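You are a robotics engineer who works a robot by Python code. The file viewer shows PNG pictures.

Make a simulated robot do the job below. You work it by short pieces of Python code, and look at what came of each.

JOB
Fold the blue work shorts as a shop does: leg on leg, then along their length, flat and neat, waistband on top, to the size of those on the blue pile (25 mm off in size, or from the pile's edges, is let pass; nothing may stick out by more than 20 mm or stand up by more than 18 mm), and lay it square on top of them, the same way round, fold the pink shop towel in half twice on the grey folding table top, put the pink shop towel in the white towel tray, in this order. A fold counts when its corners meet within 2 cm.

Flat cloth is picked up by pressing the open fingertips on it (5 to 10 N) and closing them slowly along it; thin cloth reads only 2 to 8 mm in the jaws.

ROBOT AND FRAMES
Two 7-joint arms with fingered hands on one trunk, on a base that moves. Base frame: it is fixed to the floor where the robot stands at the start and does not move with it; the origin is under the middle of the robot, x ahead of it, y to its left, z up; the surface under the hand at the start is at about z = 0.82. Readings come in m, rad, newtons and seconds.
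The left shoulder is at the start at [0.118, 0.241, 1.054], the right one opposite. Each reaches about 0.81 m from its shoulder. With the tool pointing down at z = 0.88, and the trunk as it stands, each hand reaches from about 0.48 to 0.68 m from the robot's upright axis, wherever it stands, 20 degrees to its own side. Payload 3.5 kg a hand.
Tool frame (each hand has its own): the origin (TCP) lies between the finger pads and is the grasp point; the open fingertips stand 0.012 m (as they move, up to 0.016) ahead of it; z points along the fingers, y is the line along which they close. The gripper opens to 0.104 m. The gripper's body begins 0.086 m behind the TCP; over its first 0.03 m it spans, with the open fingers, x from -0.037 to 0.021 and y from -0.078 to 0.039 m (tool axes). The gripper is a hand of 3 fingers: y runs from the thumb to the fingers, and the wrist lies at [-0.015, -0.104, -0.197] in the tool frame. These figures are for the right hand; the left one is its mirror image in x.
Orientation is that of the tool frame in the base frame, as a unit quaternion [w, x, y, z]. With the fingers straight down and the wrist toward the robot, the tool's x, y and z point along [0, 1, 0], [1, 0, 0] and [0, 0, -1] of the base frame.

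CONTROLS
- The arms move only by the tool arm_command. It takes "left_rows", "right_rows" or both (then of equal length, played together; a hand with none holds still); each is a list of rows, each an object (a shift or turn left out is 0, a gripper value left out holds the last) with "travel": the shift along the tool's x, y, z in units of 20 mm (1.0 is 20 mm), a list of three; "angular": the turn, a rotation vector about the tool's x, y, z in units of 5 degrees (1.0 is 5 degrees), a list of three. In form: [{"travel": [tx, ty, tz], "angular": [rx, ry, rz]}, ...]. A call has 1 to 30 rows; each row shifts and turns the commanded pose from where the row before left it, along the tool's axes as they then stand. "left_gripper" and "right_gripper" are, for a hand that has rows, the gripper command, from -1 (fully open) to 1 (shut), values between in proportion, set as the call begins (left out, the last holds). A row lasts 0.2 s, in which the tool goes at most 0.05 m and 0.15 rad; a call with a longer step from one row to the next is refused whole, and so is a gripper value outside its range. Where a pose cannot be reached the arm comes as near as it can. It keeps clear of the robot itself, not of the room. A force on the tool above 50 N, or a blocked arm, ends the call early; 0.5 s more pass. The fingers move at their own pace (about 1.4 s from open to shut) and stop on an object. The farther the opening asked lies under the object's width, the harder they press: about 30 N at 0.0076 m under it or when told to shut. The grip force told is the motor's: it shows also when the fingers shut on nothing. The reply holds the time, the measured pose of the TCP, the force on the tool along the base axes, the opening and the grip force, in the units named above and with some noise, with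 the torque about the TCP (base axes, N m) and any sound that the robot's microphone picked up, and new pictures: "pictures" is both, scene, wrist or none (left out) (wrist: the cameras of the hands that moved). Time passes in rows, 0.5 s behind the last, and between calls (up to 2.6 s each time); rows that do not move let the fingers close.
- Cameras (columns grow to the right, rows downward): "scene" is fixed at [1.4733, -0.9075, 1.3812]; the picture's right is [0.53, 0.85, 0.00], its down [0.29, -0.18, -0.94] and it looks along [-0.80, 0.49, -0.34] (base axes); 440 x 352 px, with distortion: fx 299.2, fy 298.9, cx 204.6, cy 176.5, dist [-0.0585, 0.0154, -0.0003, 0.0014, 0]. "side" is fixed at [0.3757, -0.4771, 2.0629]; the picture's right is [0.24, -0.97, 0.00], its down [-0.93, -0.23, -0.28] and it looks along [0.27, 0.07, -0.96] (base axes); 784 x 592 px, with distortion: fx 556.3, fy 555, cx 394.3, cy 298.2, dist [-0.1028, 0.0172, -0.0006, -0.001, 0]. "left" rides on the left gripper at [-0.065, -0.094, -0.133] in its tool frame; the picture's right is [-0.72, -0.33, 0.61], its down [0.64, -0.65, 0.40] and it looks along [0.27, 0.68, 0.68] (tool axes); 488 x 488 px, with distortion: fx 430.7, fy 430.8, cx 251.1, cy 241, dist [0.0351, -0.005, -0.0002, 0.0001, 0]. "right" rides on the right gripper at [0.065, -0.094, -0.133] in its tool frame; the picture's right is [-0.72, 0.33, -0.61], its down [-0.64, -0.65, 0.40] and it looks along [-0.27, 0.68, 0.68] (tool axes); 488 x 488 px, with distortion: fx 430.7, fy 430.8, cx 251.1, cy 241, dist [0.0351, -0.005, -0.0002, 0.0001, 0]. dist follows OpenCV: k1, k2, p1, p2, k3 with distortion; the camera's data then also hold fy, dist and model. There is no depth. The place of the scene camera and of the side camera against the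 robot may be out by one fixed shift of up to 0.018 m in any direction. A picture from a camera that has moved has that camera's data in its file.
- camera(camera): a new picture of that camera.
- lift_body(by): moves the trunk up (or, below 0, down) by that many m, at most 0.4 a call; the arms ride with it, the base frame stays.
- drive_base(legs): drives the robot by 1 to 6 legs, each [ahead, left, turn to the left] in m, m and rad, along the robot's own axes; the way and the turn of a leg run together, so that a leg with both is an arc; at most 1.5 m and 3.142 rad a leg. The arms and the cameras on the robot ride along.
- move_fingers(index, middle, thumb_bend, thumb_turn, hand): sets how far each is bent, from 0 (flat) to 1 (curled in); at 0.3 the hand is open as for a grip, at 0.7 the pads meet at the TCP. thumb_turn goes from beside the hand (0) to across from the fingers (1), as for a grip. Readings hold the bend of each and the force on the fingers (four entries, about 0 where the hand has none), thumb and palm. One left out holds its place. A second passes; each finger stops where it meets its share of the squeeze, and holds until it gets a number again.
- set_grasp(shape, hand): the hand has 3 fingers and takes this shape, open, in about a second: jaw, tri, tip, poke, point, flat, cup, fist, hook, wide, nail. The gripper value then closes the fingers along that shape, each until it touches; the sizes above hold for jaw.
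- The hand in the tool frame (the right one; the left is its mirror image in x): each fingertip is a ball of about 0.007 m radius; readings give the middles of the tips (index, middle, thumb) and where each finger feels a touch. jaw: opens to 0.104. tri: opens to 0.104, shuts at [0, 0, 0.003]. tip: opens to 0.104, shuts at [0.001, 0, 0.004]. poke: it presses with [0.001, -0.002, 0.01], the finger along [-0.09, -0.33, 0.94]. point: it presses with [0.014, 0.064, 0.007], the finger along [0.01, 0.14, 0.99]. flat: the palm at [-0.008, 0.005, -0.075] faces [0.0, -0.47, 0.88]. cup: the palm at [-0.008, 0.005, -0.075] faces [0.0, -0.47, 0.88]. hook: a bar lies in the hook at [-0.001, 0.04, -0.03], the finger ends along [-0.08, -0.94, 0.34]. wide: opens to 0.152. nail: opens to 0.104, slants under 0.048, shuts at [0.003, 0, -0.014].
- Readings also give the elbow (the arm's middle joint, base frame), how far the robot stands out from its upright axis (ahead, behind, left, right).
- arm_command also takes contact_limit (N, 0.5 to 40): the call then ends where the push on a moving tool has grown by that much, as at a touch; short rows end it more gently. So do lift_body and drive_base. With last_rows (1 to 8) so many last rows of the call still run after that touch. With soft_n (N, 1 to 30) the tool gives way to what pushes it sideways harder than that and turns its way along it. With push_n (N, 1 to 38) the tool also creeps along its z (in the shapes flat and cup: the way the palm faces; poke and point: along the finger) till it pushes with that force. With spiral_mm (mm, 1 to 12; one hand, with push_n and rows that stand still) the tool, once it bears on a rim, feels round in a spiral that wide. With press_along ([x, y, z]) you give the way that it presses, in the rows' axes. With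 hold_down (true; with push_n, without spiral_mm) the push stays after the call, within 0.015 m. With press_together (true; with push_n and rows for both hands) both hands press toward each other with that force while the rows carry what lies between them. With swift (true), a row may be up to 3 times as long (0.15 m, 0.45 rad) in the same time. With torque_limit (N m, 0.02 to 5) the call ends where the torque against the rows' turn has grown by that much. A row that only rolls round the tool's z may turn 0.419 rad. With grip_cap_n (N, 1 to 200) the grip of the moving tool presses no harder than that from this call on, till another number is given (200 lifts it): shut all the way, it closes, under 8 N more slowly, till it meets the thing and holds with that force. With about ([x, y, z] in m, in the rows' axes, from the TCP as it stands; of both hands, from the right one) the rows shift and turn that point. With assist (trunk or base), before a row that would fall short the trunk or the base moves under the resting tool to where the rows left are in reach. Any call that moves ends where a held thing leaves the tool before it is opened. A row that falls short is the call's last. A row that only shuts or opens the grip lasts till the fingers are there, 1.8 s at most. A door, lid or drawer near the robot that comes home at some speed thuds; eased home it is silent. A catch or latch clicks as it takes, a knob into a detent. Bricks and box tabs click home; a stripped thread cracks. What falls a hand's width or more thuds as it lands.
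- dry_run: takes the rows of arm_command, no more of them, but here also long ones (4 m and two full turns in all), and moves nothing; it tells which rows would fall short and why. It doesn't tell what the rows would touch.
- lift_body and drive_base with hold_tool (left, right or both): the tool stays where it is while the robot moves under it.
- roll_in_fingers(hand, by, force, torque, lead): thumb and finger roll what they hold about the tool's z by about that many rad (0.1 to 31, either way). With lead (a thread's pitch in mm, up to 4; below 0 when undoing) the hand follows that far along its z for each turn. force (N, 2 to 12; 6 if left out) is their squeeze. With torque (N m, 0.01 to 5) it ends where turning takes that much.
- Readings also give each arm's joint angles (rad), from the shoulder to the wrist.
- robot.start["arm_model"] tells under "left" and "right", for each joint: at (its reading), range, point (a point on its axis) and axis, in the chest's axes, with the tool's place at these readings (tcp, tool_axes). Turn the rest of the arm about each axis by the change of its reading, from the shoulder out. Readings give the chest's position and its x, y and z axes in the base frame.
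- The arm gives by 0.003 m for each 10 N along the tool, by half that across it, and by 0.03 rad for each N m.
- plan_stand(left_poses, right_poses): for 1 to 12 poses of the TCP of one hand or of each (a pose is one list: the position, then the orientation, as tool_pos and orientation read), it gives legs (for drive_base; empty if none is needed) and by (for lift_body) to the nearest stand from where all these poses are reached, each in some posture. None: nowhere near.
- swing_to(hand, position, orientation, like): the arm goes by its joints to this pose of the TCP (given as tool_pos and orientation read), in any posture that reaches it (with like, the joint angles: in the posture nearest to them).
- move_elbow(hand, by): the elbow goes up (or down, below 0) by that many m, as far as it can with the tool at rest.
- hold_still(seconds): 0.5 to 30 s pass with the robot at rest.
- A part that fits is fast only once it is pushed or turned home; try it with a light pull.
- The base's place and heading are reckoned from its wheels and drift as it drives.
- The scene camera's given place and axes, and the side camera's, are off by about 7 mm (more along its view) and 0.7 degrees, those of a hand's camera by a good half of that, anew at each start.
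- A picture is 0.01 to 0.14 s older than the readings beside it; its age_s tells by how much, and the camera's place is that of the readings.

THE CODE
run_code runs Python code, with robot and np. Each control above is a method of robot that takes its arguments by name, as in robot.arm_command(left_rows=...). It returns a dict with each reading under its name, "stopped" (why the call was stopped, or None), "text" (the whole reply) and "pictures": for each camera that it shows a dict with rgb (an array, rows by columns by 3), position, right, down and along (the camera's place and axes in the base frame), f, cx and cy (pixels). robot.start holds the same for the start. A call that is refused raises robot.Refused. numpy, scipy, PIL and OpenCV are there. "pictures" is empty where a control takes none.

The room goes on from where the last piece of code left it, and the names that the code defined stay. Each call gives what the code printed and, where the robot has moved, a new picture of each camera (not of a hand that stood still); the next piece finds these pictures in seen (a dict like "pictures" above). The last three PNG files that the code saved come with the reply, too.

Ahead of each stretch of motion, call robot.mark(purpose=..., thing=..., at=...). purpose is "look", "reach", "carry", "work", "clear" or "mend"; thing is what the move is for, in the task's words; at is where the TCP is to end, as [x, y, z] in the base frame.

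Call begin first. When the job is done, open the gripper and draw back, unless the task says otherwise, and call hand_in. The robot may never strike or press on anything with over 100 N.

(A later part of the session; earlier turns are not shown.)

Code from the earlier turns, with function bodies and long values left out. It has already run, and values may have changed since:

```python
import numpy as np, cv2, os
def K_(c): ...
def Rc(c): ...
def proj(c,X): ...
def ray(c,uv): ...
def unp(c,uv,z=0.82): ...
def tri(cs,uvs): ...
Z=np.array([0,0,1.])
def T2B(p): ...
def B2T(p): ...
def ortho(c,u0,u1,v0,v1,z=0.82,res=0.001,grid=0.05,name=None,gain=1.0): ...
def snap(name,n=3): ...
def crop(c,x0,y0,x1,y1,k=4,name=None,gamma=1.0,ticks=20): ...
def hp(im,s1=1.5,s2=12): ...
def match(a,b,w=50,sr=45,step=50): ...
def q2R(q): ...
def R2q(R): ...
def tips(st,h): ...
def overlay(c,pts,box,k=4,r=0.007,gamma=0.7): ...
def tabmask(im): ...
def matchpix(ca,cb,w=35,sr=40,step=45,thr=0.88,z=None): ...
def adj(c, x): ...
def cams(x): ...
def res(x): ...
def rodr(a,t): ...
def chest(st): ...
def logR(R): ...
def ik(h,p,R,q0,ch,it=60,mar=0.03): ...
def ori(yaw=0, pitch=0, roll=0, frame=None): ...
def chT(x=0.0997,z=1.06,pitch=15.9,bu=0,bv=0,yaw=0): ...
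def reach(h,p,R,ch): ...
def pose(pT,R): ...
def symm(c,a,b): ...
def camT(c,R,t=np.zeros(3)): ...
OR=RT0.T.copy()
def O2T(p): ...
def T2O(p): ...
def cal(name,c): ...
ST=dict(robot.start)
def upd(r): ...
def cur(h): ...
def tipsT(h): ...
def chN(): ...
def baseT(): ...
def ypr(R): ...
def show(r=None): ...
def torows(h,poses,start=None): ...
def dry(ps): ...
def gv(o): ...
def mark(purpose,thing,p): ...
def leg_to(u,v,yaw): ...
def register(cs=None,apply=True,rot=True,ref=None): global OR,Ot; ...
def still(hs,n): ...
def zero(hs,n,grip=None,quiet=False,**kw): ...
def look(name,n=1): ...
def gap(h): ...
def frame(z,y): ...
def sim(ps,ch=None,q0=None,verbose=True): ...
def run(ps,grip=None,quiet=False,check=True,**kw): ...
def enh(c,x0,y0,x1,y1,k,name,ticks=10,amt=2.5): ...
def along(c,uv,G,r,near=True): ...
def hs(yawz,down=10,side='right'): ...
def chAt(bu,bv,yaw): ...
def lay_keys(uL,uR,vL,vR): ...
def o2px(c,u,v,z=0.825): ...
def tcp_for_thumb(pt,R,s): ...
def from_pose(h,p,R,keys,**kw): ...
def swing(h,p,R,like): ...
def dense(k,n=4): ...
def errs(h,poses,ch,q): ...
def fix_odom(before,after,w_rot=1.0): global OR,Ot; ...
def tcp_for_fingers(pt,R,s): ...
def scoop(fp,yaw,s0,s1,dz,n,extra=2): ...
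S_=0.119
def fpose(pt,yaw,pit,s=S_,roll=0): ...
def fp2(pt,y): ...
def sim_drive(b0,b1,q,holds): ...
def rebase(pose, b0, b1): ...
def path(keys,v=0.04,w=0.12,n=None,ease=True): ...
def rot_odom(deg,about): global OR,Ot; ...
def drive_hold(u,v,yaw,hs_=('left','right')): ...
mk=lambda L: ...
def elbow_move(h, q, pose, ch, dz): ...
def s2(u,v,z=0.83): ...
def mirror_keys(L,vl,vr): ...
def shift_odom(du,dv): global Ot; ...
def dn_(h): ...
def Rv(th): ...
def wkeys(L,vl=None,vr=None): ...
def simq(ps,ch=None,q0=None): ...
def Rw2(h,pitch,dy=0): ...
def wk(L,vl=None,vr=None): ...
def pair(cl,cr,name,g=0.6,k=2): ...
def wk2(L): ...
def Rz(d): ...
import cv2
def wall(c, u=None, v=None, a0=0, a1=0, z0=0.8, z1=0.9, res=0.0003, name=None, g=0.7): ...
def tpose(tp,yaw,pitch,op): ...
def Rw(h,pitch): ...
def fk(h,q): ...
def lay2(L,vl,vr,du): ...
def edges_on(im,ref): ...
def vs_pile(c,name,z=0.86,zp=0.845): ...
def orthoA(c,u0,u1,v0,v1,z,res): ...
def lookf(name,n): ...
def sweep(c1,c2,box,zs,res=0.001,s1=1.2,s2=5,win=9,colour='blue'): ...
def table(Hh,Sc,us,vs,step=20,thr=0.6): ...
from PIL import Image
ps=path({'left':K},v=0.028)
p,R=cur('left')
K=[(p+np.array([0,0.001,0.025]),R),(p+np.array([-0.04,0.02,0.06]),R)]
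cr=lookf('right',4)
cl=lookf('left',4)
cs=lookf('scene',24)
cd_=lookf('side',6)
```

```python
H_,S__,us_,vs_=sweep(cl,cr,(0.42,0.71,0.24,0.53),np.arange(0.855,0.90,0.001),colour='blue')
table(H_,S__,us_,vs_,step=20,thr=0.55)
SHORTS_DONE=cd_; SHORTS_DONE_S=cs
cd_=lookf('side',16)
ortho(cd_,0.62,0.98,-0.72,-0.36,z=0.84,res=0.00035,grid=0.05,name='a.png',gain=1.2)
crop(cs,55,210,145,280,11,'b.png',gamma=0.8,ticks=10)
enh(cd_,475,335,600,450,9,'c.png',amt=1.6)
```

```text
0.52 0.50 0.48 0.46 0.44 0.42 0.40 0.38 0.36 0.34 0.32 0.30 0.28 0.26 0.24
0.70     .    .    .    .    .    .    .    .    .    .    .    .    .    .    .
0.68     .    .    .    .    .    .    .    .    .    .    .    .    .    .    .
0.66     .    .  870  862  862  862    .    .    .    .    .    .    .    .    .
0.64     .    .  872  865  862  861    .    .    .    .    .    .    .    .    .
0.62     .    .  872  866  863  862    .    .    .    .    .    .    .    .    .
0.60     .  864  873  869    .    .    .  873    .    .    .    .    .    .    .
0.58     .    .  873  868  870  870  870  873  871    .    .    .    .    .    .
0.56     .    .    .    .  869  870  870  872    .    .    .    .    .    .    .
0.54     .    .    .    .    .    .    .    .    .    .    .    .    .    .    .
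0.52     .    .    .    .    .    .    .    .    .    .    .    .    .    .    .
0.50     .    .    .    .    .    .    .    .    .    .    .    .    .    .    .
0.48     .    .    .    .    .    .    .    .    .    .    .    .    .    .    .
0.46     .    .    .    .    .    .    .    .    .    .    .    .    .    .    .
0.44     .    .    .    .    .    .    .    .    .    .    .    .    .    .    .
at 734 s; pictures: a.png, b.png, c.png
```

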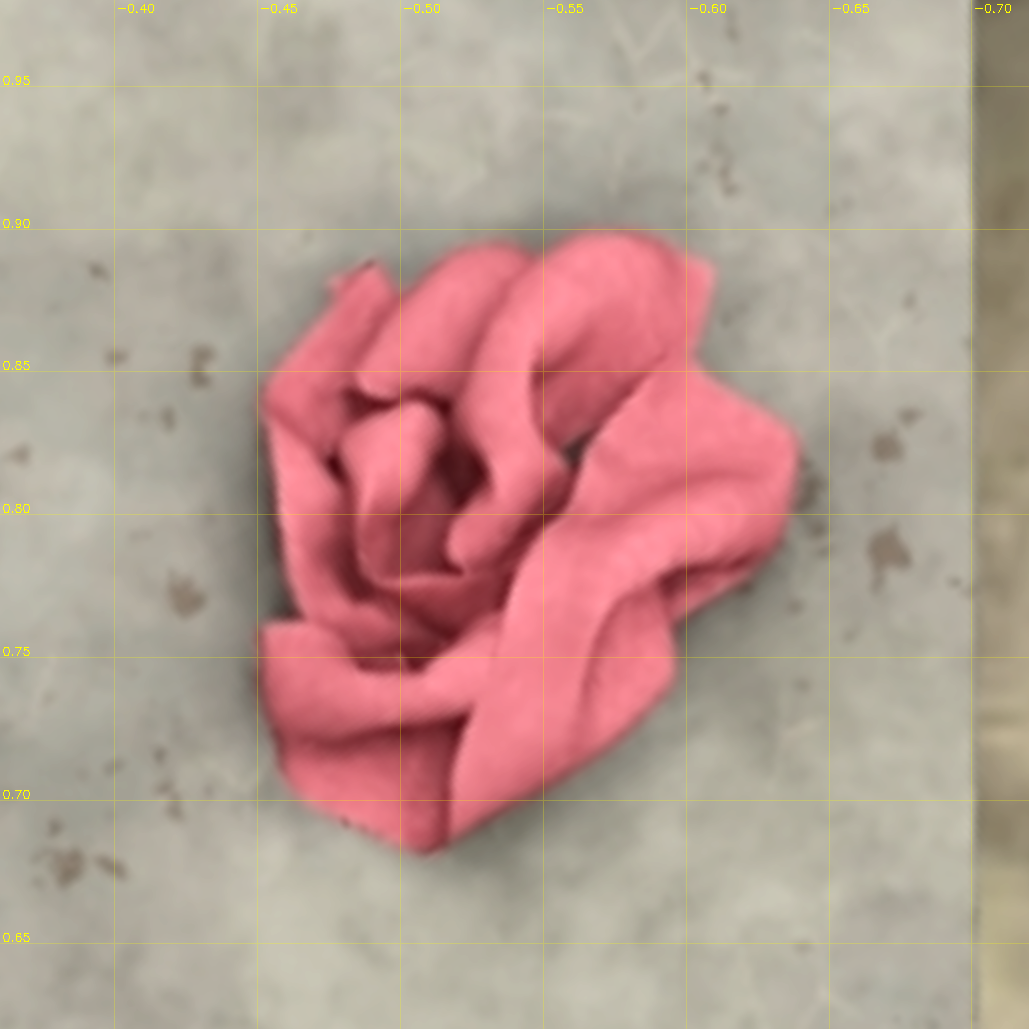

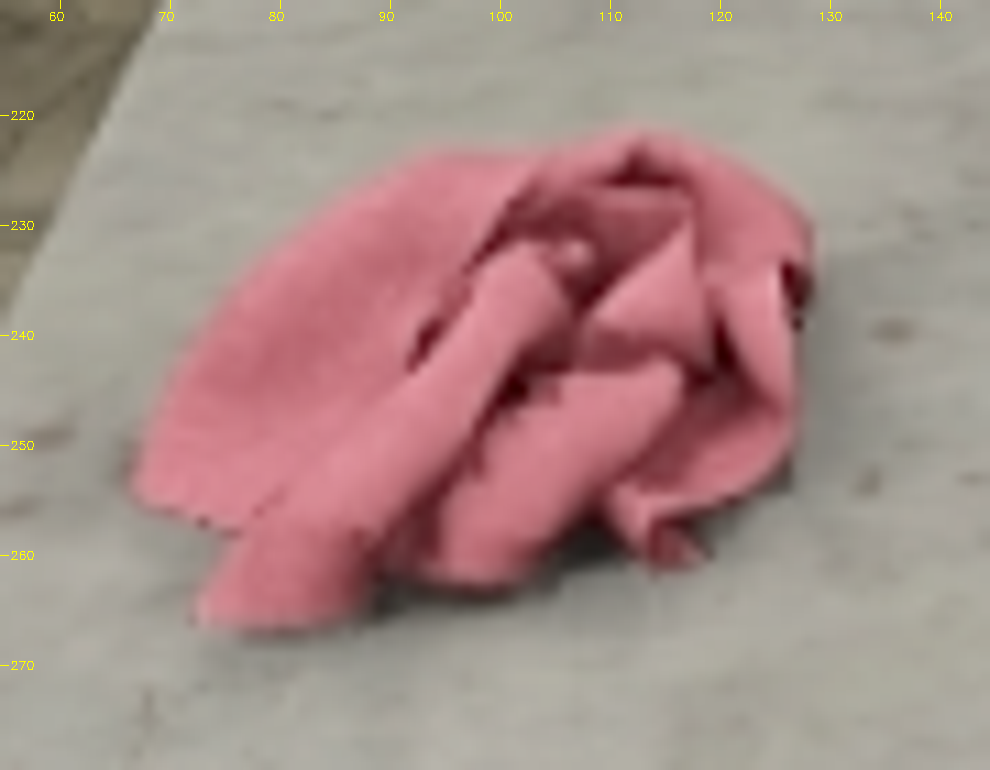

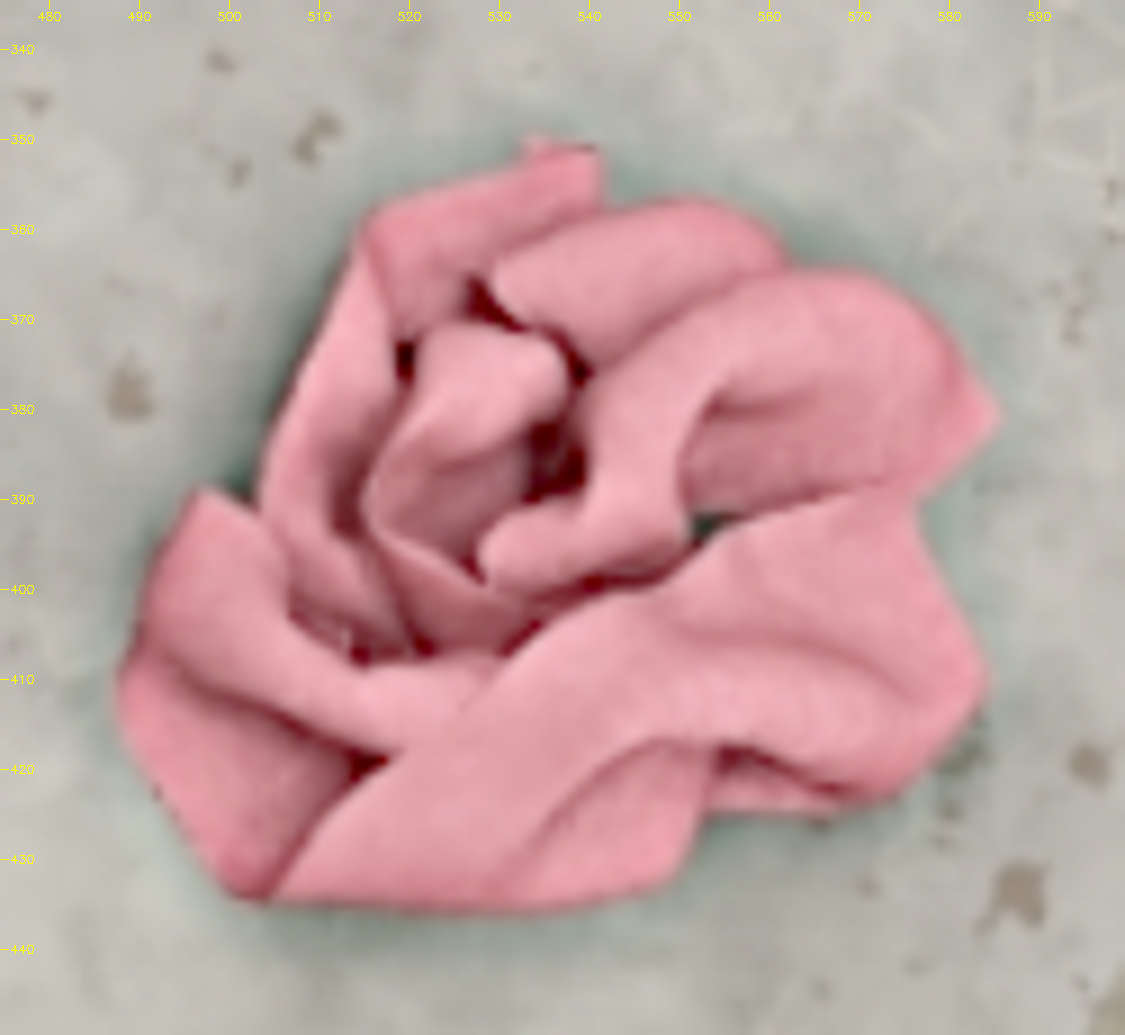

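```python
print(S_)
print(tri([cd_,cs],[(585,380.5),(72.5,265.5)]), tri([cd_,cs],[(575.5,389),(76.5,257.5)]), tri([cd_,cs],[(533,350),(119,261)]), tri([cd_,cs],[(584,410),(66.5,254)]), tri([cd_,cs],[(497,389),(128,231)]))
r=robot.hold_still(seconds=0.5) if False else None
print(ST['text'] if 'text' in ST else ST.keys())
```

```text
0.119
(array([ 0.8918, -0.6124,  0.8207]), [0.0001, 0.0001]) (array([ 0.8613, -0.6037,  0.8272]), [0.0016, 0.0016]) (array([ 0.8876, -0.4764,  0.8174]), [0.0011, 0.0011]) (array([ 0.8314, -0.6421,  0.8242]), [0.0001, 0.0001]) (array([ 0.7594, -0.4508,  0.8471]), [0.0005, 0.0005])
clock: 734.0
left_tool_pos: [0.7527, 0.2931, 0.9345]
left_orientation: [-0.082, 0.974, 0.211, -0.018]
left_ft_force: [-0.6, 0.4, -0.7]
left_torque: [-0.02, -0.02, 0.01]
left_opening: 0.104
left_grip_force: 0.0
left_shape: jaw
left_bend: [0.3, 0.3, 0.3, 0.97]
left_finger forces: [0.0, 0.0, 0.0, 0.0, 0.0, 0.0]
left_fingertips: [[-0.0059, 0.0586, 0.0029], [0.0112, 0.0589, 0.0046], [-0.0002, -0.06, 0.0026]]
left_joint angles: [1.721, 0.548, -1.04, 1.435, 1.374, -1.532, 0.021]
left_elbow: [0.6115, 0.5862, 1.0328]
right_tool_pos: [0.4347, 0.0101, 0.9407]
right_orientation: [-0.035, 0.426, 0.9, -0.081]
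right_ft_force: [0.6, 0.1, 0.3]
right_torque: [-0.01, -0.01, 0.07]
right_opening: 0.1024
right_grip_force: 0.0
right_shape: jaw
right_bend: [0.33, 0.3, 0.3, 0.97]
right_finger forces: [0.0, 0.0, 0.1, 0.0, 0.1, 0.0]
right_fingertips: [[0.0058, 0.0547, 0.0045], [-0.011, 0.0582, 0.0036], [-0.0001, -0.0599, 0.0019]]
right_joint angles: [1.466, 1.082, -0.717, 2.255, 1.709, -1.611, 0.091]
right_elbow: [0.2016, -0.1964, 1.0143]
left joints allow a turn about the tool's z of: [1.047, -2.443]
trunk travel left (down, up): [-0.152, 0.602]
robot x, y, heading: [0.1188, 0.3643, -0.352]
stands out: [0.693, 0.24, 0.454, 0.572]
chest position: [0.2092, 0.3309, 1.0588]
chest axes: [[0.9027, -0.3309, -0.275], [0.3441, 0.9389, -0.0001], [0.2582, -0.0946, 0.9615]]
at 734 s; pictures: none, as the robot has not moved
```

```python
b0=baseT(); b1=(0.105,-0.40,0)
pe=rebase(cur('right'),b0,b1)
mark('reach','pink shop towel',pe[0])
r=upd(robot.drive_base(legs=[leg_to(*b1)]))
show(r)
cd_=lookf('side',6); cl=lookf('left',4); cr=lookf('right',4)
pair(cl,cr,'a.png')
tl=tipsT('left'); tr_=tipsT('right')
pl_=proj(cd_,tl.mean(0))[0].astype(int); pr_=proj(cd_,tr_.mean(0))[0].astype(int); print(pl_,pr_)
Image.fromarray(overlay(cd_,tl,(pl_[0]-45,pl_[1]-45,pl_[0]+45,pl_[1]+45),10)).save('b.png')
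Image.fromarray(overlay(cd_,tr_,(pr_[0]-45,max(0,pr_[1]-60),pr_[0]+45,min(592,pr_[1]+45)),10)).save('c.png')
```

```text
left [ 0.7306 -0.2435  0.9346] [-45.2  -9.7  -0. ] F [0.3 0.  0.5] open 0.104 grip 0.0 ff [0.0, 0.0, 0.1, 0.1, 0.0, 0.1] elb [ 0.49 -0.02  1.03]
right [ 0.5287 -0.6174  0.9405] [ 59.4 -10.1  -0.6] F [0.3 0.7 0.1] open 0.1024 grip 0.2 ff [0.0, 0.0, 0.0, 0.1, 0.0, 0.0] elb [ 0.38 -0.89  1.01]
t 738.6 base [ 0.109 -0.394  0.003] chest [ 0.2065 -0.394   1.0587]
[420 338] [512 521]
at 739 s; pictures: scene, right, left, side, a.png, b.png, c.png
```

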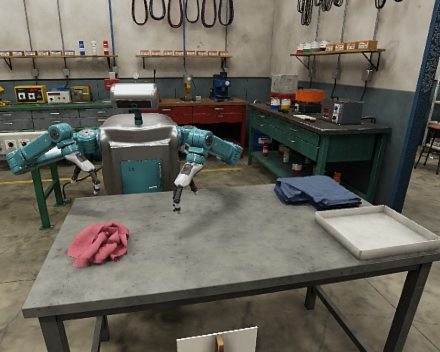

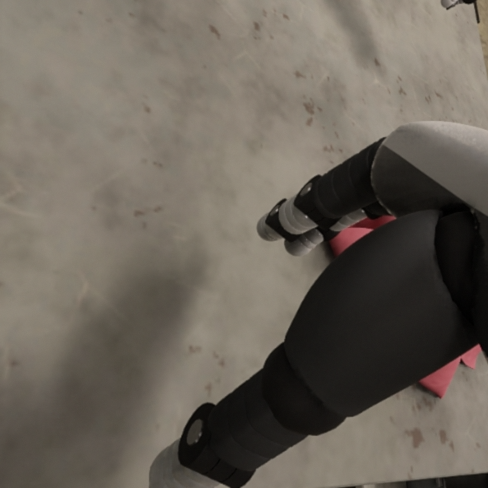

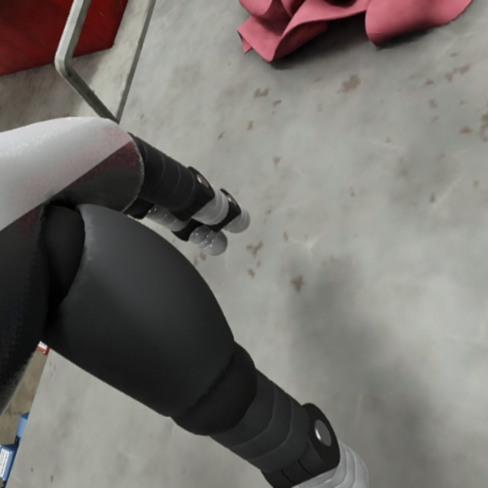

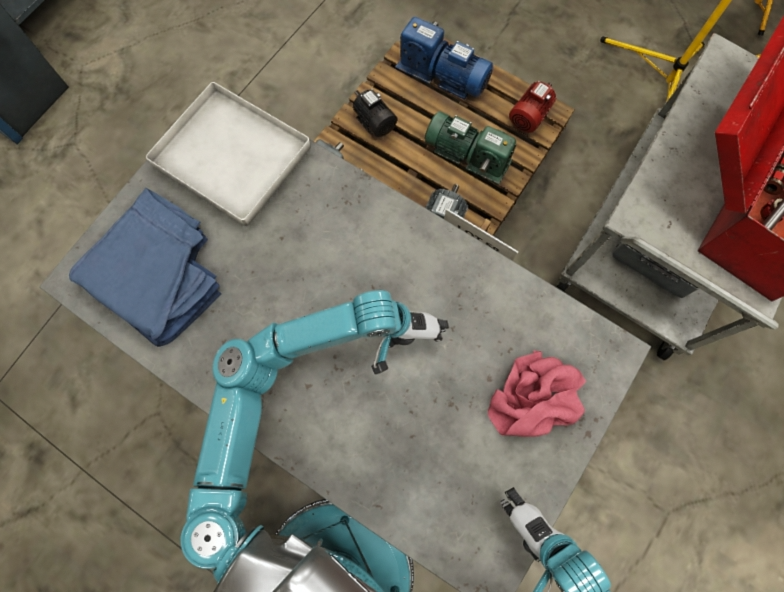

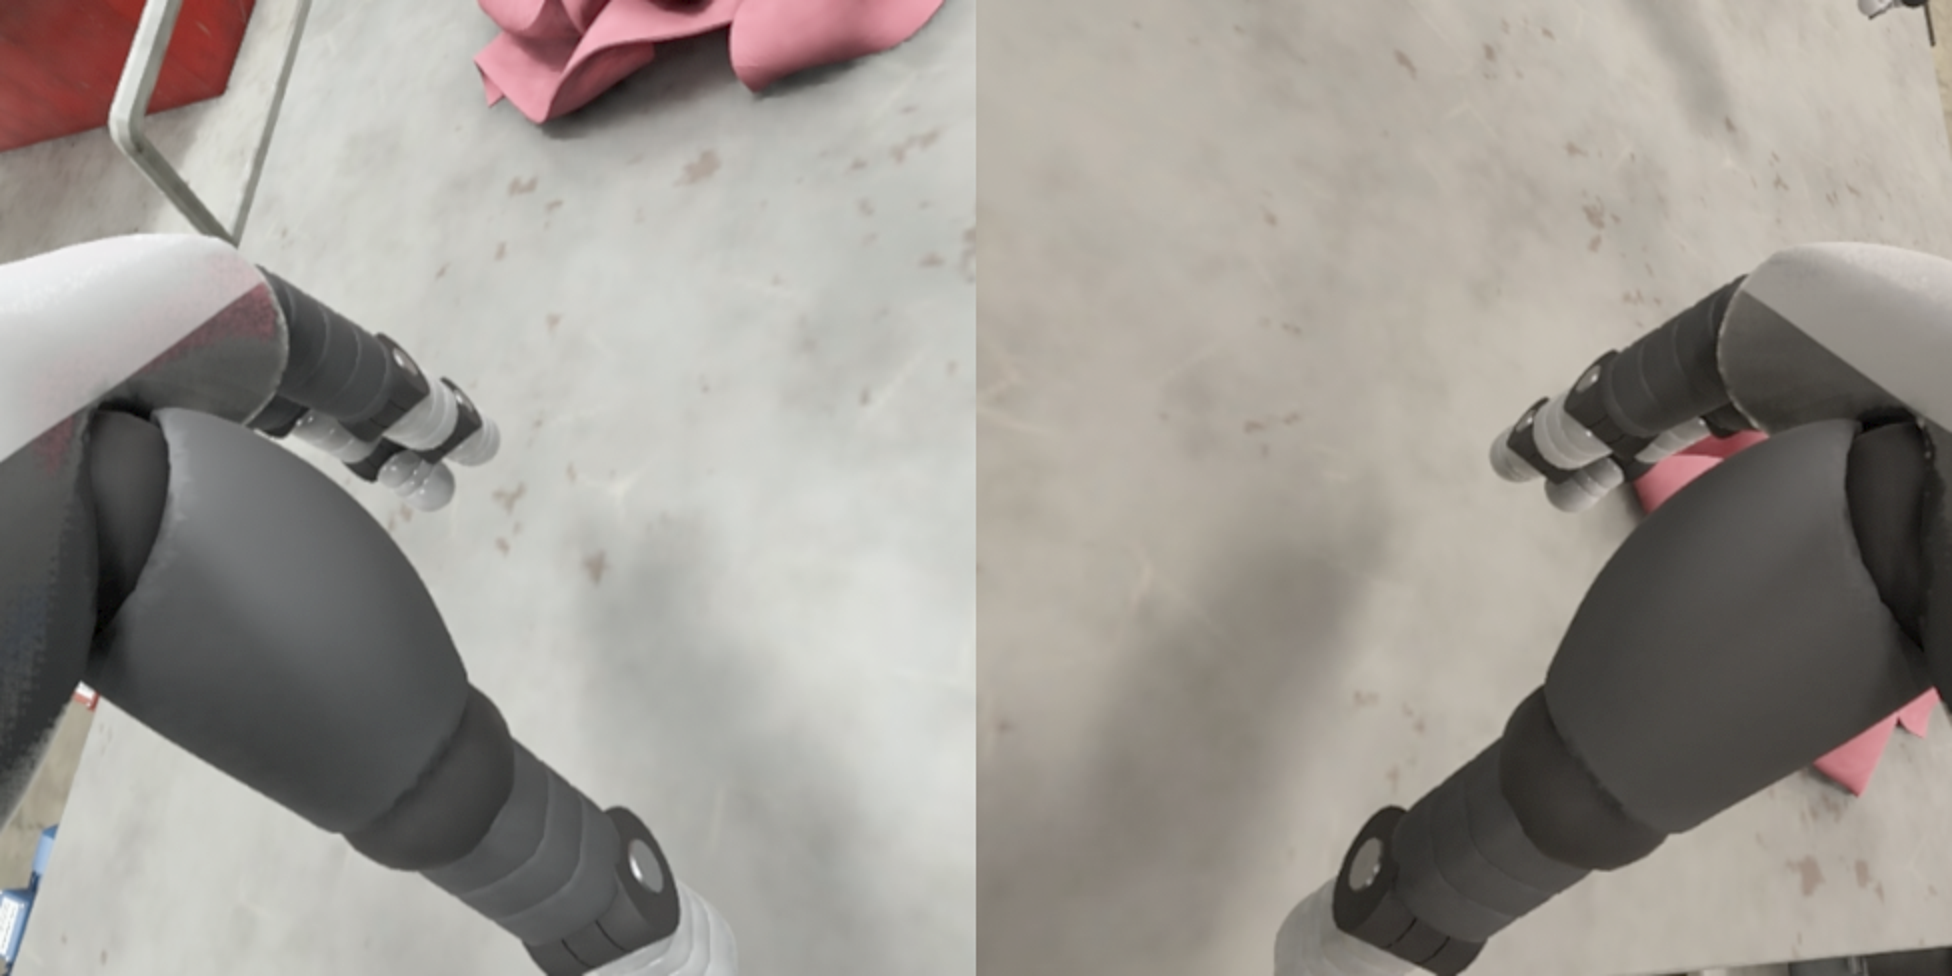

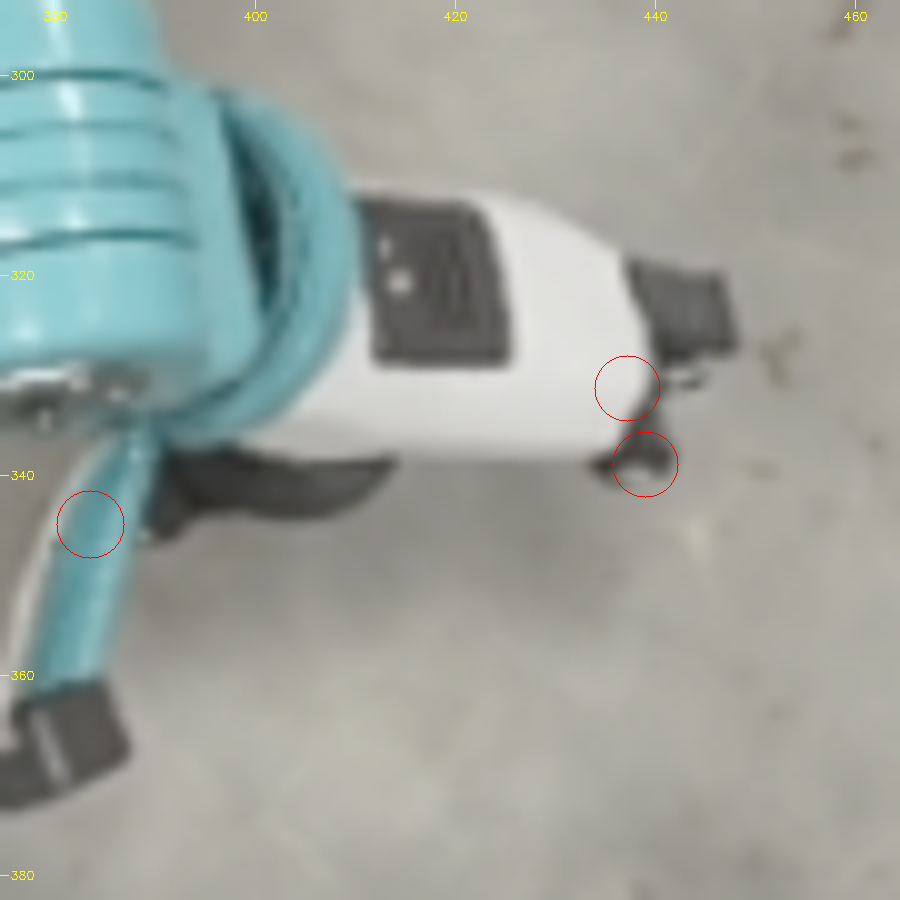

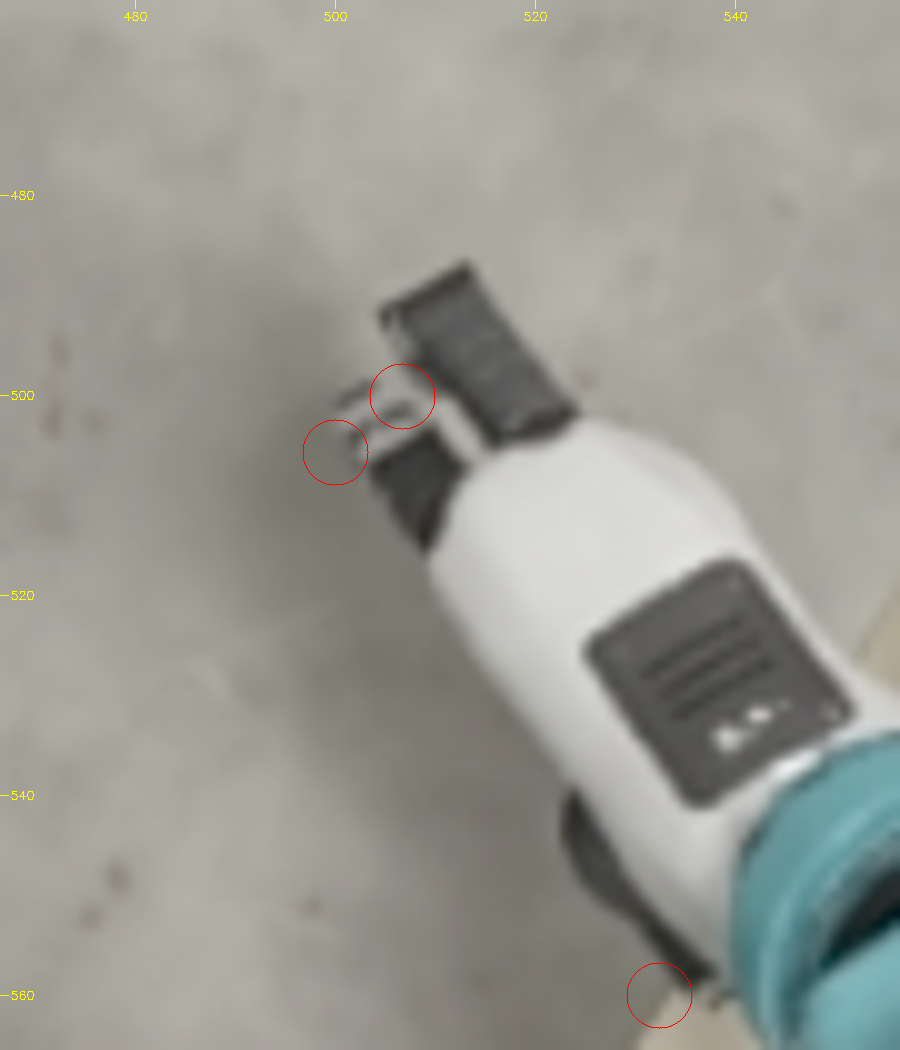

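```python
TREF=SHORTS_DONE
def handmask(h):
    m=np.ones((488,488),np.uint8)
    poly=np.array([(488,112),(400,114),(370,135),(300,180),(250,215),(250,240),(285,262),(305,275),(280,340),(210,398),(140,460),(140,488),(235,488),(310,440),(350,425),(430,385),(488,355)])
    if h=='left': poly=np.array([(0,110),(110,110),(140,135),(210,175),(258,210),(255,240),(225,262),(215,280),(245,345),(330,405),(375,460),(375,488),(260,488),(200,440),(160,420),(40,355),(0,420)])
    cv2.fillPoly(m,[poly.astype(np.int32)],0); return cv2.erode(m,np.ones((13,13),np.uint8),borderValue=0)
def _og(c,box,res,mask=None,z=0.821):
    us=np.arange(box[1],box[0],-res); vs=np.arange(box[3],box[2],-res); VV,UU=np.meshgrid(vs,us)
    P=np.stack([UU.ravel(),VV.ravel(),np.full(UU.size,z)],1)
    m=proj(c,P).astype(np.float32).reshape(len(us),len(vs),2)
    d=(P-c['position']); dep=d@np.array(c['along']); ok=((dep>0.05)&(dep/np.linalg.norm(d,axis=1)>0.72)&(np.linalg.norm(d,axis=1)<(0.62 if mask is not None else 9))).reshape(UU.shape)
    im=cv2.remap(c['rgb'].astype(np.float32),m[...,0],m[...,1],cv2.INTER_LINEAR)
    mk=np.ones(c['rgb'].shape[:2],np.uint8) if mask is None else mask
    ok&=cv2.remap(mk,m[...,0],m[...,1],cv2.INTER_NEAREST,borderValue=0)>0
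    ok&=(im[...,0]<im[...,1]*1.3)&(im[...,2]<im[...,0]*1.12)&(im.sum(-1)>120)
    ok=cv2.erode(ok.astype(np.float32),np.ones((9,9)))
    g=np.log(im[...,1]+im[...,2]+5); gb=lambda a,s: cv2.GaussianBlur(a*ok,(0,0),s)/(cv2.GaussianBlur(ok,(0,0),s)+1e-4)
    return (gb(g,1.6)-gb(g,7))*ok,ok,us,vs
def register(cams,apply=False,box=(0.375,1.04,-0.69,0.2),res=0.001,P=90,Sr=22):
    Rf,okr,us,vs=_og(TREF,box,res); out=[]
    for h,c in cams.items():
        A,ok,_,_=_og(c,box,res,handmask(h))
        for i in range(Sr,len(us)-P-Sr,45):
            for j in range(Sr,len(vs)-P-Sr,45):
                if ok[i:i+P,j:j+P].mean()<0.8 or okr[i-Sr:i+P+Sr,j-Sr:j+P+Sr].mean()<0.8: continue
                s=cv2.matchTemplate(Rf[i-Sr:i+P+Sr,j-Sr:j+P+Sr].astype(np.float32),A[i:i+P,j:j+P].astype(np.float32),cv2.TM_CCOEFF_NORMED)
                a,b=np.unravel_index(s.argmax(),s.shape)
                if s.max()>0.55: out.append((h=='left',us[i+P//2],vs[j+P//2],-(a-Sr)*res,-(b-Sr)*res,s.max()))
    o=np.array(out)
    if len(o)<2: print('too few',o); return o
    for k,nm in ((1,'left'),(0,'right')):
        q=o[o[:,0]==k]
        if len(q): print(nm,len(q),'at',q[:,1:3].mean(0).round(3),'shift',np.median(q[:,3:5],0).round(4),'sd',q[:,3:5].std(0).round(4))
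    c0=o[:,1:3].mean(0); Am=[];bm=[]
    for _,u_,v_,du_,dv_,s_ in o: Am+=[[1,0,-(v_-c0[1])],[0,1,(u_-c0[0])]]; bm+=[du_,dv_]
    sol=np.linalg.lstsq(np.array(Am),np.array(bm),rcond=None)[0]; print('centre',c0.round(3),'du,dv',sol[:2].round(4),'rot deg',np.degrees(sol[2]).round(2))
    if apply:
        if apply=='rot': rot_odom(np.degrees(sol[2]),c0)
        shift_odom(*sol[:2])
    return o
o_=register({'left':cl,'right':cr})
print(o_.round(3))
```

```text
left 13 at [ 0.821 -0.379] shift [0.005 0.001] sd [0.0014 0.0013]
right 25 at [ 0.599 -0.427] shift [0.006 0.   ] sd [0.0014 0.0017]
centre [ 0.675 -0.411] du,dv [0.0058 0.0007] rot deg 0.6
[[ 1.     0.973 -0.452  0.006  0.003  0.887]
 [ 1.     0.973 -0.497  0.007  0.003  0.97 ]
 [ 1.     0.928 -0.452  0.006  0.002  0.952]
 [ 1.     0.883 -0.407  0.005  0.001  0.95 ]
 [ 1.     0.838 -0.407  0.005  0.002  0.843]
 [ 1.     0.793 -0.317  0.003  0.001  0.762]
 [ 1.     0.793 -0.362  0.004  0.     0.911]
 [ 1.     0.793 -0.407  0.005  0.001  0.788]
 [ 1.     0.748 -0.272  0.003  0.     0.817]
 [ 1.     0.748 -0.317  0.003  0.     0.929]
 [ 1.     0.748 -0.362  0.004 -0.001  0.958]
 [ 1.     0.748 -0.407  0.005  0.     0.85 ]
 [ 1.     0.703 -0.272  0.002 -0.001  0.751]
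 [ 0.     0.793 -0.272  0.004  0.004  0.894]
 [ 0.     0.748 -0.272  0.004  0.004  0.83 ]
 [ 0.     0.748 -0.317  0.005  0.004  0.906]
 [ 0.     0.703 -0.317  0.005  0.002  0.931]
 [ 0.     0.703 -0.362  0.006  0.002  0.97 ]
 [ 0.     0.658 -0.317  0.005  0.002  0.936]
 [ 0.     0.658 -0.362  0.006  0.002  0.973]
 [ 0.     0.658 -0.407  0.006  0.002  0.914]
 [ 0.     0.613 -0.362  0.005  0.001  0.949]
 [ 0.     0.613 -0.407  0.006  0.001  0.906]
 [ 0.     0.613 -0.452  0.007  0.001  0.862]
 [ 0.     0.568 -0.362  0.005  0.001  0.906]
 [ 0.     0.568 -0.407  0.006  0.     0.885]
 [ 0.     0.568 -0.452  0.007  0.     0.93 ]
 [ 0.     0.568 -0.497  0.008  0.     0.88 ]
 [ 0.     0.568 -0.542  0.008 -0.001  0.569]
 [ 0.     0.568 -0.587  0.009 -0.001  0.608]
 [ 0.     0.523 -0.407  0.006  0.     0.824]
 [ 0.     0.523 -0.452  0.007 -0.001  0.885]
 [ 0.     0.523 -0.497  0.007 -0.001  0.923]
 [ 0.     0.523 -0.542  0.008 -0.001  0.686]
 [ 0.     0.523 -0.587  0.009 -0.001  0.65 ]
 [ 0.     0.478 -0.452  0.007 -0.001  0.775]
 [ 0.     0.478 -0.497  0.007 -0.001  0.863]
 [ 0.     0.478 -0.542  0.008 -0.002  0.813]]
at 739 s; pictures: none, as the robot has not moved
```

```python
o_=register({'left':cl,'right':cr},apply='rot')
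show()
print('scene cam',cs['position'],'side cam',cd_['position'])
ortho(cd_,-0.6,2.2,-2.0,1.6,z=0.0,res=0.003,grid=0.25,name='a.png',gain=1.1)
cs=lookf('scene',4)
ortho(SHORTS_DONE_S,-2.0,1.4,-2.2,1.2,z=0.0,res=0.003,grid=0.25,name='b.png',gain=1.3)
print(unp(cs,np.array([(48,228),(62,205),(160,190)]),0.0))
```

```text
left 13 at [ 0.821 -0.379] shift [0.005 0.001] sd [0.0014 0.0013]
right 25 at [ 0.599 -0.427] shift [0.006 0.   ] sd [0.0014 0.0017]
centre [ 0.675 -0.411] du,dv [0.0058 0.0007] rot deg 0.6
left [ 0.7347 -0.2422  0.9346] [-44.6  -9.7  -0. ] F [0.3 0.  0.5] open 0.104 grip 0.0 ff [0.0, 0.0, 0.1, 0.1, 0.0, 0.1] elb [ 0.49 -0.02  1.03]
right [ 0.5367 -0.6182  0.9405] [ 60.  -10.1  -0.6] F [0.3 0.7 0.1] open 0.1024 grip 0.2 ff [0.0, 0.0, 0.0, 0.1, 0.0, 0.0] elb [ 0.39 -0.9   1.01]
t 738.6 base [ 0.115 -0.399  0.601] chest [ 0.2121 -0.3982  1.0587]
scene cam [ 1.694  -0.3661  1.3806] side cam [ 0.5141 -0.3378  2.0632]
[[-0.9052 -1.3152  0.    ]
 [-1.3994 -1.3067  0.    ]
 [-1.6283 -0.2478  0.    ]]
at 739 s; pictures: a.png, b.png
```

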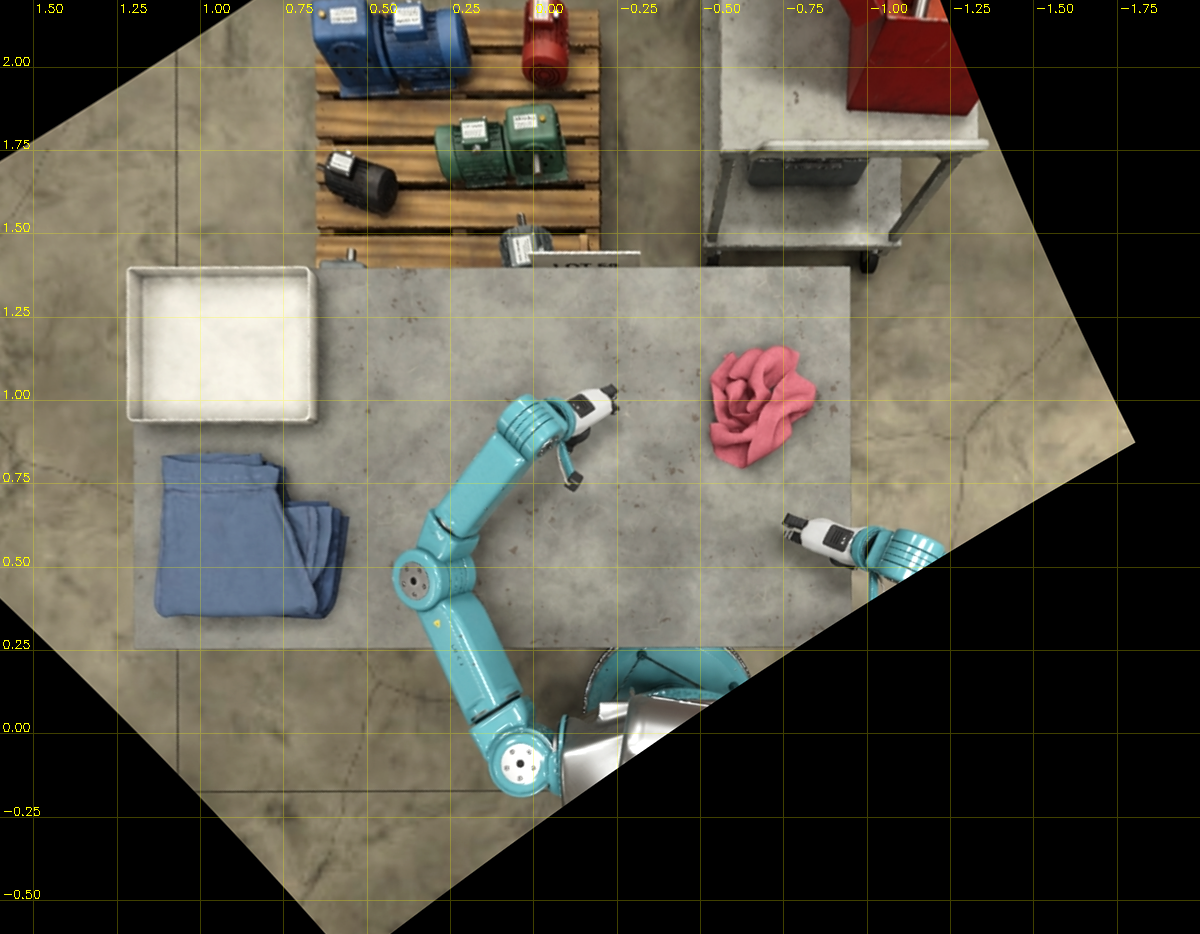

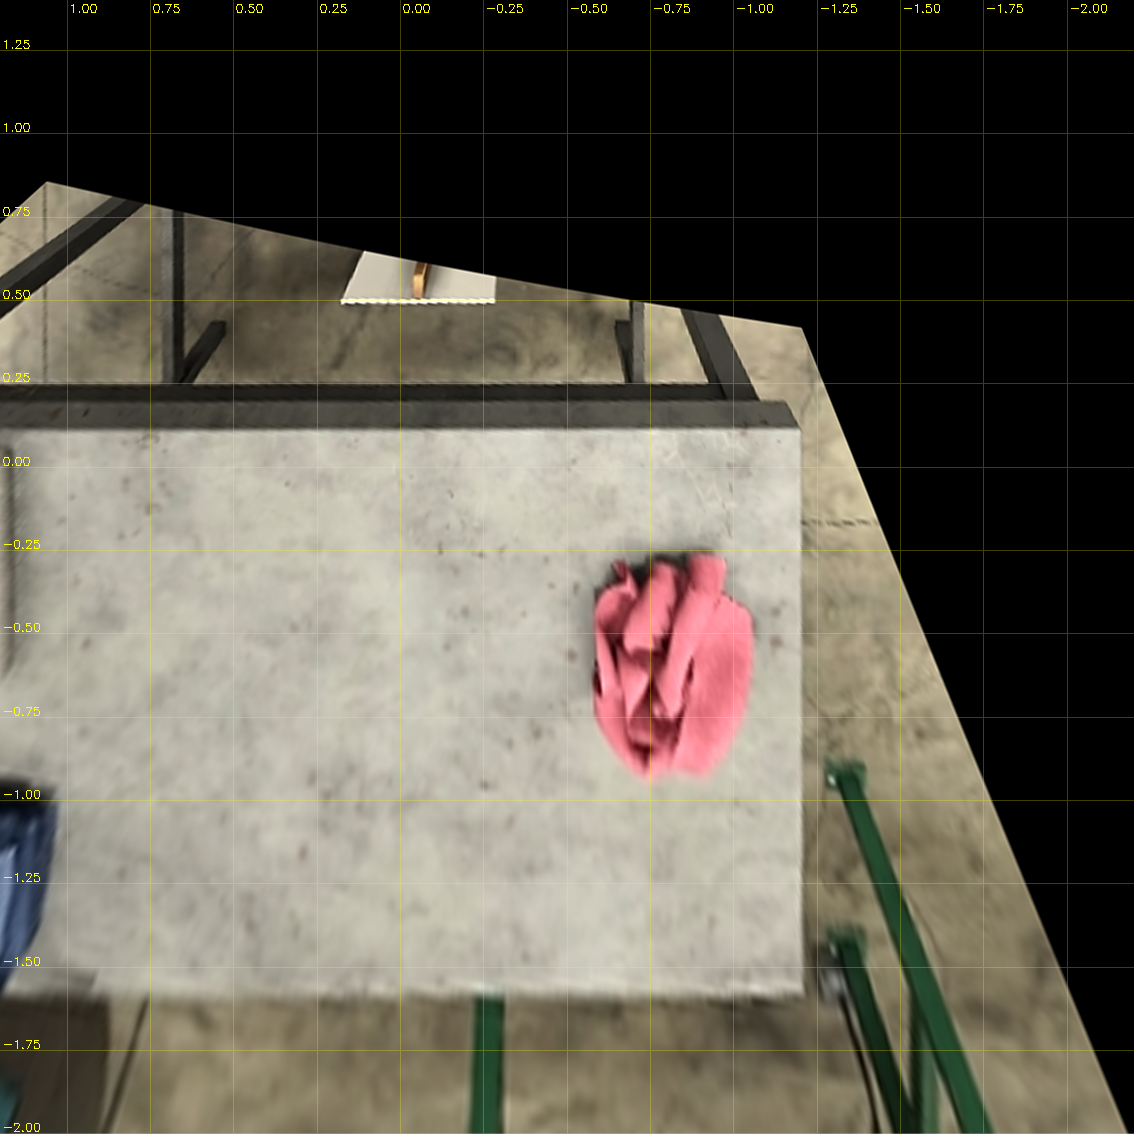

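```python
def camAt(h,p,R,c0):
    p0,R0_=cur(h); d=dict(c0); Q=R@R0_.T
    d['position']=p+Q@(np.array(c0['position'])-p0)
    for k in ('right','down','along'): d[k]=Q@np.array(c0[k])
    return d
cr=look('right'); cl=look('left'); CR0=(cur('right'),cr); CL0=(cur('left'),cl)
def camFor(h,p,R):
    (p0,R0_),c0=CR0 if h=='right' else CL0
    d=dict(c0); Q=R@R0_.T
    d['position']=np.array(p)+Q@(np.array(c0['position'])-p0)
    for k in ('right','down','along'): d[k]=Q@np.array(c0[k])
    return d
pts=np.array([(0.892,-0.612,0.822),(0.861,-0.604,0.827),(0.888,-0.476,0.822),(0.83,-0.642,0.824),(0.80,-0.53,0.86),(0.69,-0.51,0.83)])
hm=handmask('right')
for p,yw,pt in [((0.78,-0.67,0.97),0,0),((0.80,-0.66,0.95),0,0),((0.78,-0.64,0.95),-20,0),((0.76,-0.64,0.95),-10,0),((0.8,-0.66,0.93),10,0)]:
    uv=proj(camFor('right',np.array(p),ori(yw,pt)),pts).astype(int)
    print(p,yw,[(tuple(x_),int(hm[x_[1],x_[0]]) if 0<=x_[0]<488 and 0<=x_[1]<488 else -1) for x_ in uv.tolist()])
for nm,p,yw,pt in [('A',(0.870,-0.589,0.832),-45,0),('A',(0.868,-0.594,0.832),-25,0),('B',(0.825,-0.606,0.832),0,0),('C',(0.868,-0.478,0.832),-20,0),('C',(0.875,-0.483,0.832),45,0)]:
    r=robot.plan_stand(right_poses=[list(map(float,T2O(np.array(p))))+list(map(float,R2q(OR.T@ori(yw,pt))))]); print(nm,yw,r['text'][:200])
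```

```text
(0.78, -0.67, 0.97) 0 [((124, 211), 1), ((95, 227), 1), ((-42, 80), -1), ((113, 294), 1), ((-71, 181), -1), ((-10000, -10000), -1)]
(0.8, -0.66, 0.95) 0 [((132, 225), 1), ((101, 244), 1), ((-48, 84), -1), ((120, 317), 1), ((-83, 199), -1), ((-10000, -10000), -1)]
(0.78, -0.64, 0.95) -20 [((116, 207), 1), ((97, 236), 1), ((-125, 106), -1), ((138, 299), 1), ((-78, 255), -1), ((-10000, -10000), -1)]
(0.76, -0.64, 0.95) -10 [((152, 196), 1), ((131, 216), 1), ((-35, 78), -1), ((160, 280), 1), ((-19, 195), -1), ((-282, 417), -1)]
(0.8, -0.66, 0.93) 10 [((169, 222), 1), ((135, 234), 1), ((20, 66), 1), ((144, 310), 1), ((-32, 152), -1), ((-10000, -10000), -1)]
A -45 legs: [[0.0, 0.0, 0.524]]
by: 0.0
A -25 legs: [[0.15, 0.0, 0.0]]
by: 0.1
B 0 legs: []
by: -0.1
C -20 legs: [[0.0, 0.0, 0.524]]
by: 0.0
C 45 legs: [[0.0, 0.0, 0.524]]
by: 0.0
at 739 s; pictures: scene, side
```

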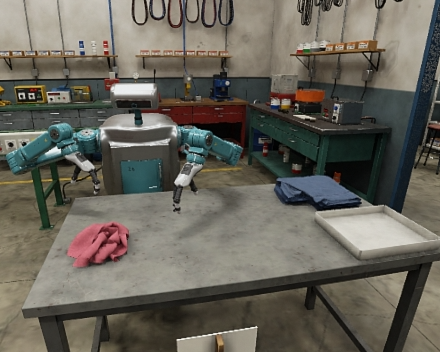

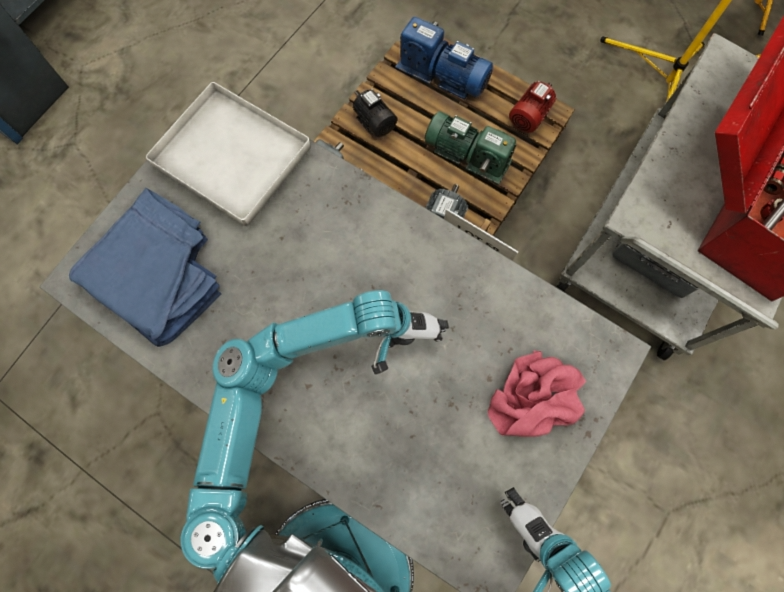

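```python
def leg_between(b0,b1):
    th=np.radians(b1[2]-b0[2]); d=rodr(Z,-np.radians(b0[2]))@np.array([b1[0]-b0[0],b1[1]-b0[1],0])
    if abs(th)<1e-4: return [float(d[0]),float(d[1]),0.0]
    Mx=np.array([[np.sin(th),-(1-np.cos(th))],[1-np.cos(th),np.sin(th)]])/th
    a=np.linalg.solve(Mx,d[:2]); return [float(a[0]),float(a[1]),float(th)]
def track(bs,n=20):
    out=[]
    for b0,b1 in zip(bs[:-1],bs[1:]):
        a,l,th=leg_between(b0,b1); x_,y_,h_=b0[0],b0[1],np.radians(b0[2])
        for i in range(n):
            hm_=h_+th/n/2; x_+=(a*np.cos(hm_)-l*np.sin(hm_))/n; y_+=(a*np.sin(hm_)+l*np.cos(hm_))/n; h_+=th/n; out.append((x_,y_,np.degrees(h_)))
    return np.array(out)
def clear_of_table(tk):
    du=np.maximum(np.maximum(0.361-tk[:,0],tk[:,0]-1.05),0); dv=np.maximum(np.maximum(-0.706-tk[:,1],tk[:,1]-0.595),0); return np.hypot(du,dv)
W1=(0.05,-0.76,20); W2=(0.60,-1.24,90)
tk=track([baseT(),W1,W2]); print(clear_of_table(tk).round(2)); print(tk[::4].round(2))
mark('reach','pink shop towel',rebase(cur('right'),baseT(),W2)[0])
r=upd(robot.drive_base(legs=[leg_between(baseT(),W1)])); show(r)
cl=lookf('left',3); cr=lookf('right',3)
pair(cl,cr,'a.png')
ortho(cl,-0.2,1.4,-2.2,-0.6,z=0.0,res=0.002,grid=0.25,name='b.png',gain=1.2)
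```

```text
[0.25 0.26 0.26 0.27 0.27 0.28 0.28 0.29 0.29 0.29 0.3  0.3  0.3  0.3  0.31 0.31 0.31 0.31 0.31 0.32 0.31 0.32 0.32 0.32 0.33 0.34 0.35 0.37 0.38 0.4  0.41
 0.43 0.45 0.47 0.48 0.5  0.51 0.52 0.53 0.53]
[[ 0.11 -0.42  1.57]
 [ 0.09 -0.49  5.45]
 [ 0.07 -0.56  9.33]
 [ 0.06 -0.63 13.21]
 [ 0.05 -0.7  17.09]
 [ 0.06 -0.8  23.5 ]
 [ 0.12 -0.94 37.5 ]
 [ 0.22 -1.06 51.5 ]
 [ 0.34 -1.15 65.5 ]
 [ 0.49 -1.22 79.5 ]]
left [ 0.5836 -0.4025  0.934 ] [-25.5  -9.9   0. ] F [-0.3  0.8  0.5] open 0.104 grip 0.0 ff [0.0, 0.0, 0.0, 0.0, 0.0, 0.0] elb [ 0.29 -0.27  1.03]
right [ 0.5228 -0.8247  0.9406] [ 79.2 -10.1  -0.5] F [ 0.1 -0.7 -0.2] open 0.1024 grip 0.0 ff [0.0, 0.1, 0.0, 0.0, 0.0, 0.0] elb [ 0.48 -1.13  1.01]
t 741.1 base [ 0.051 -0.756 19.738] chest [ 0.143  -0.7216  1.0586]
at 741 s; pictures: scene, right, left, side, a.png, b.png
```

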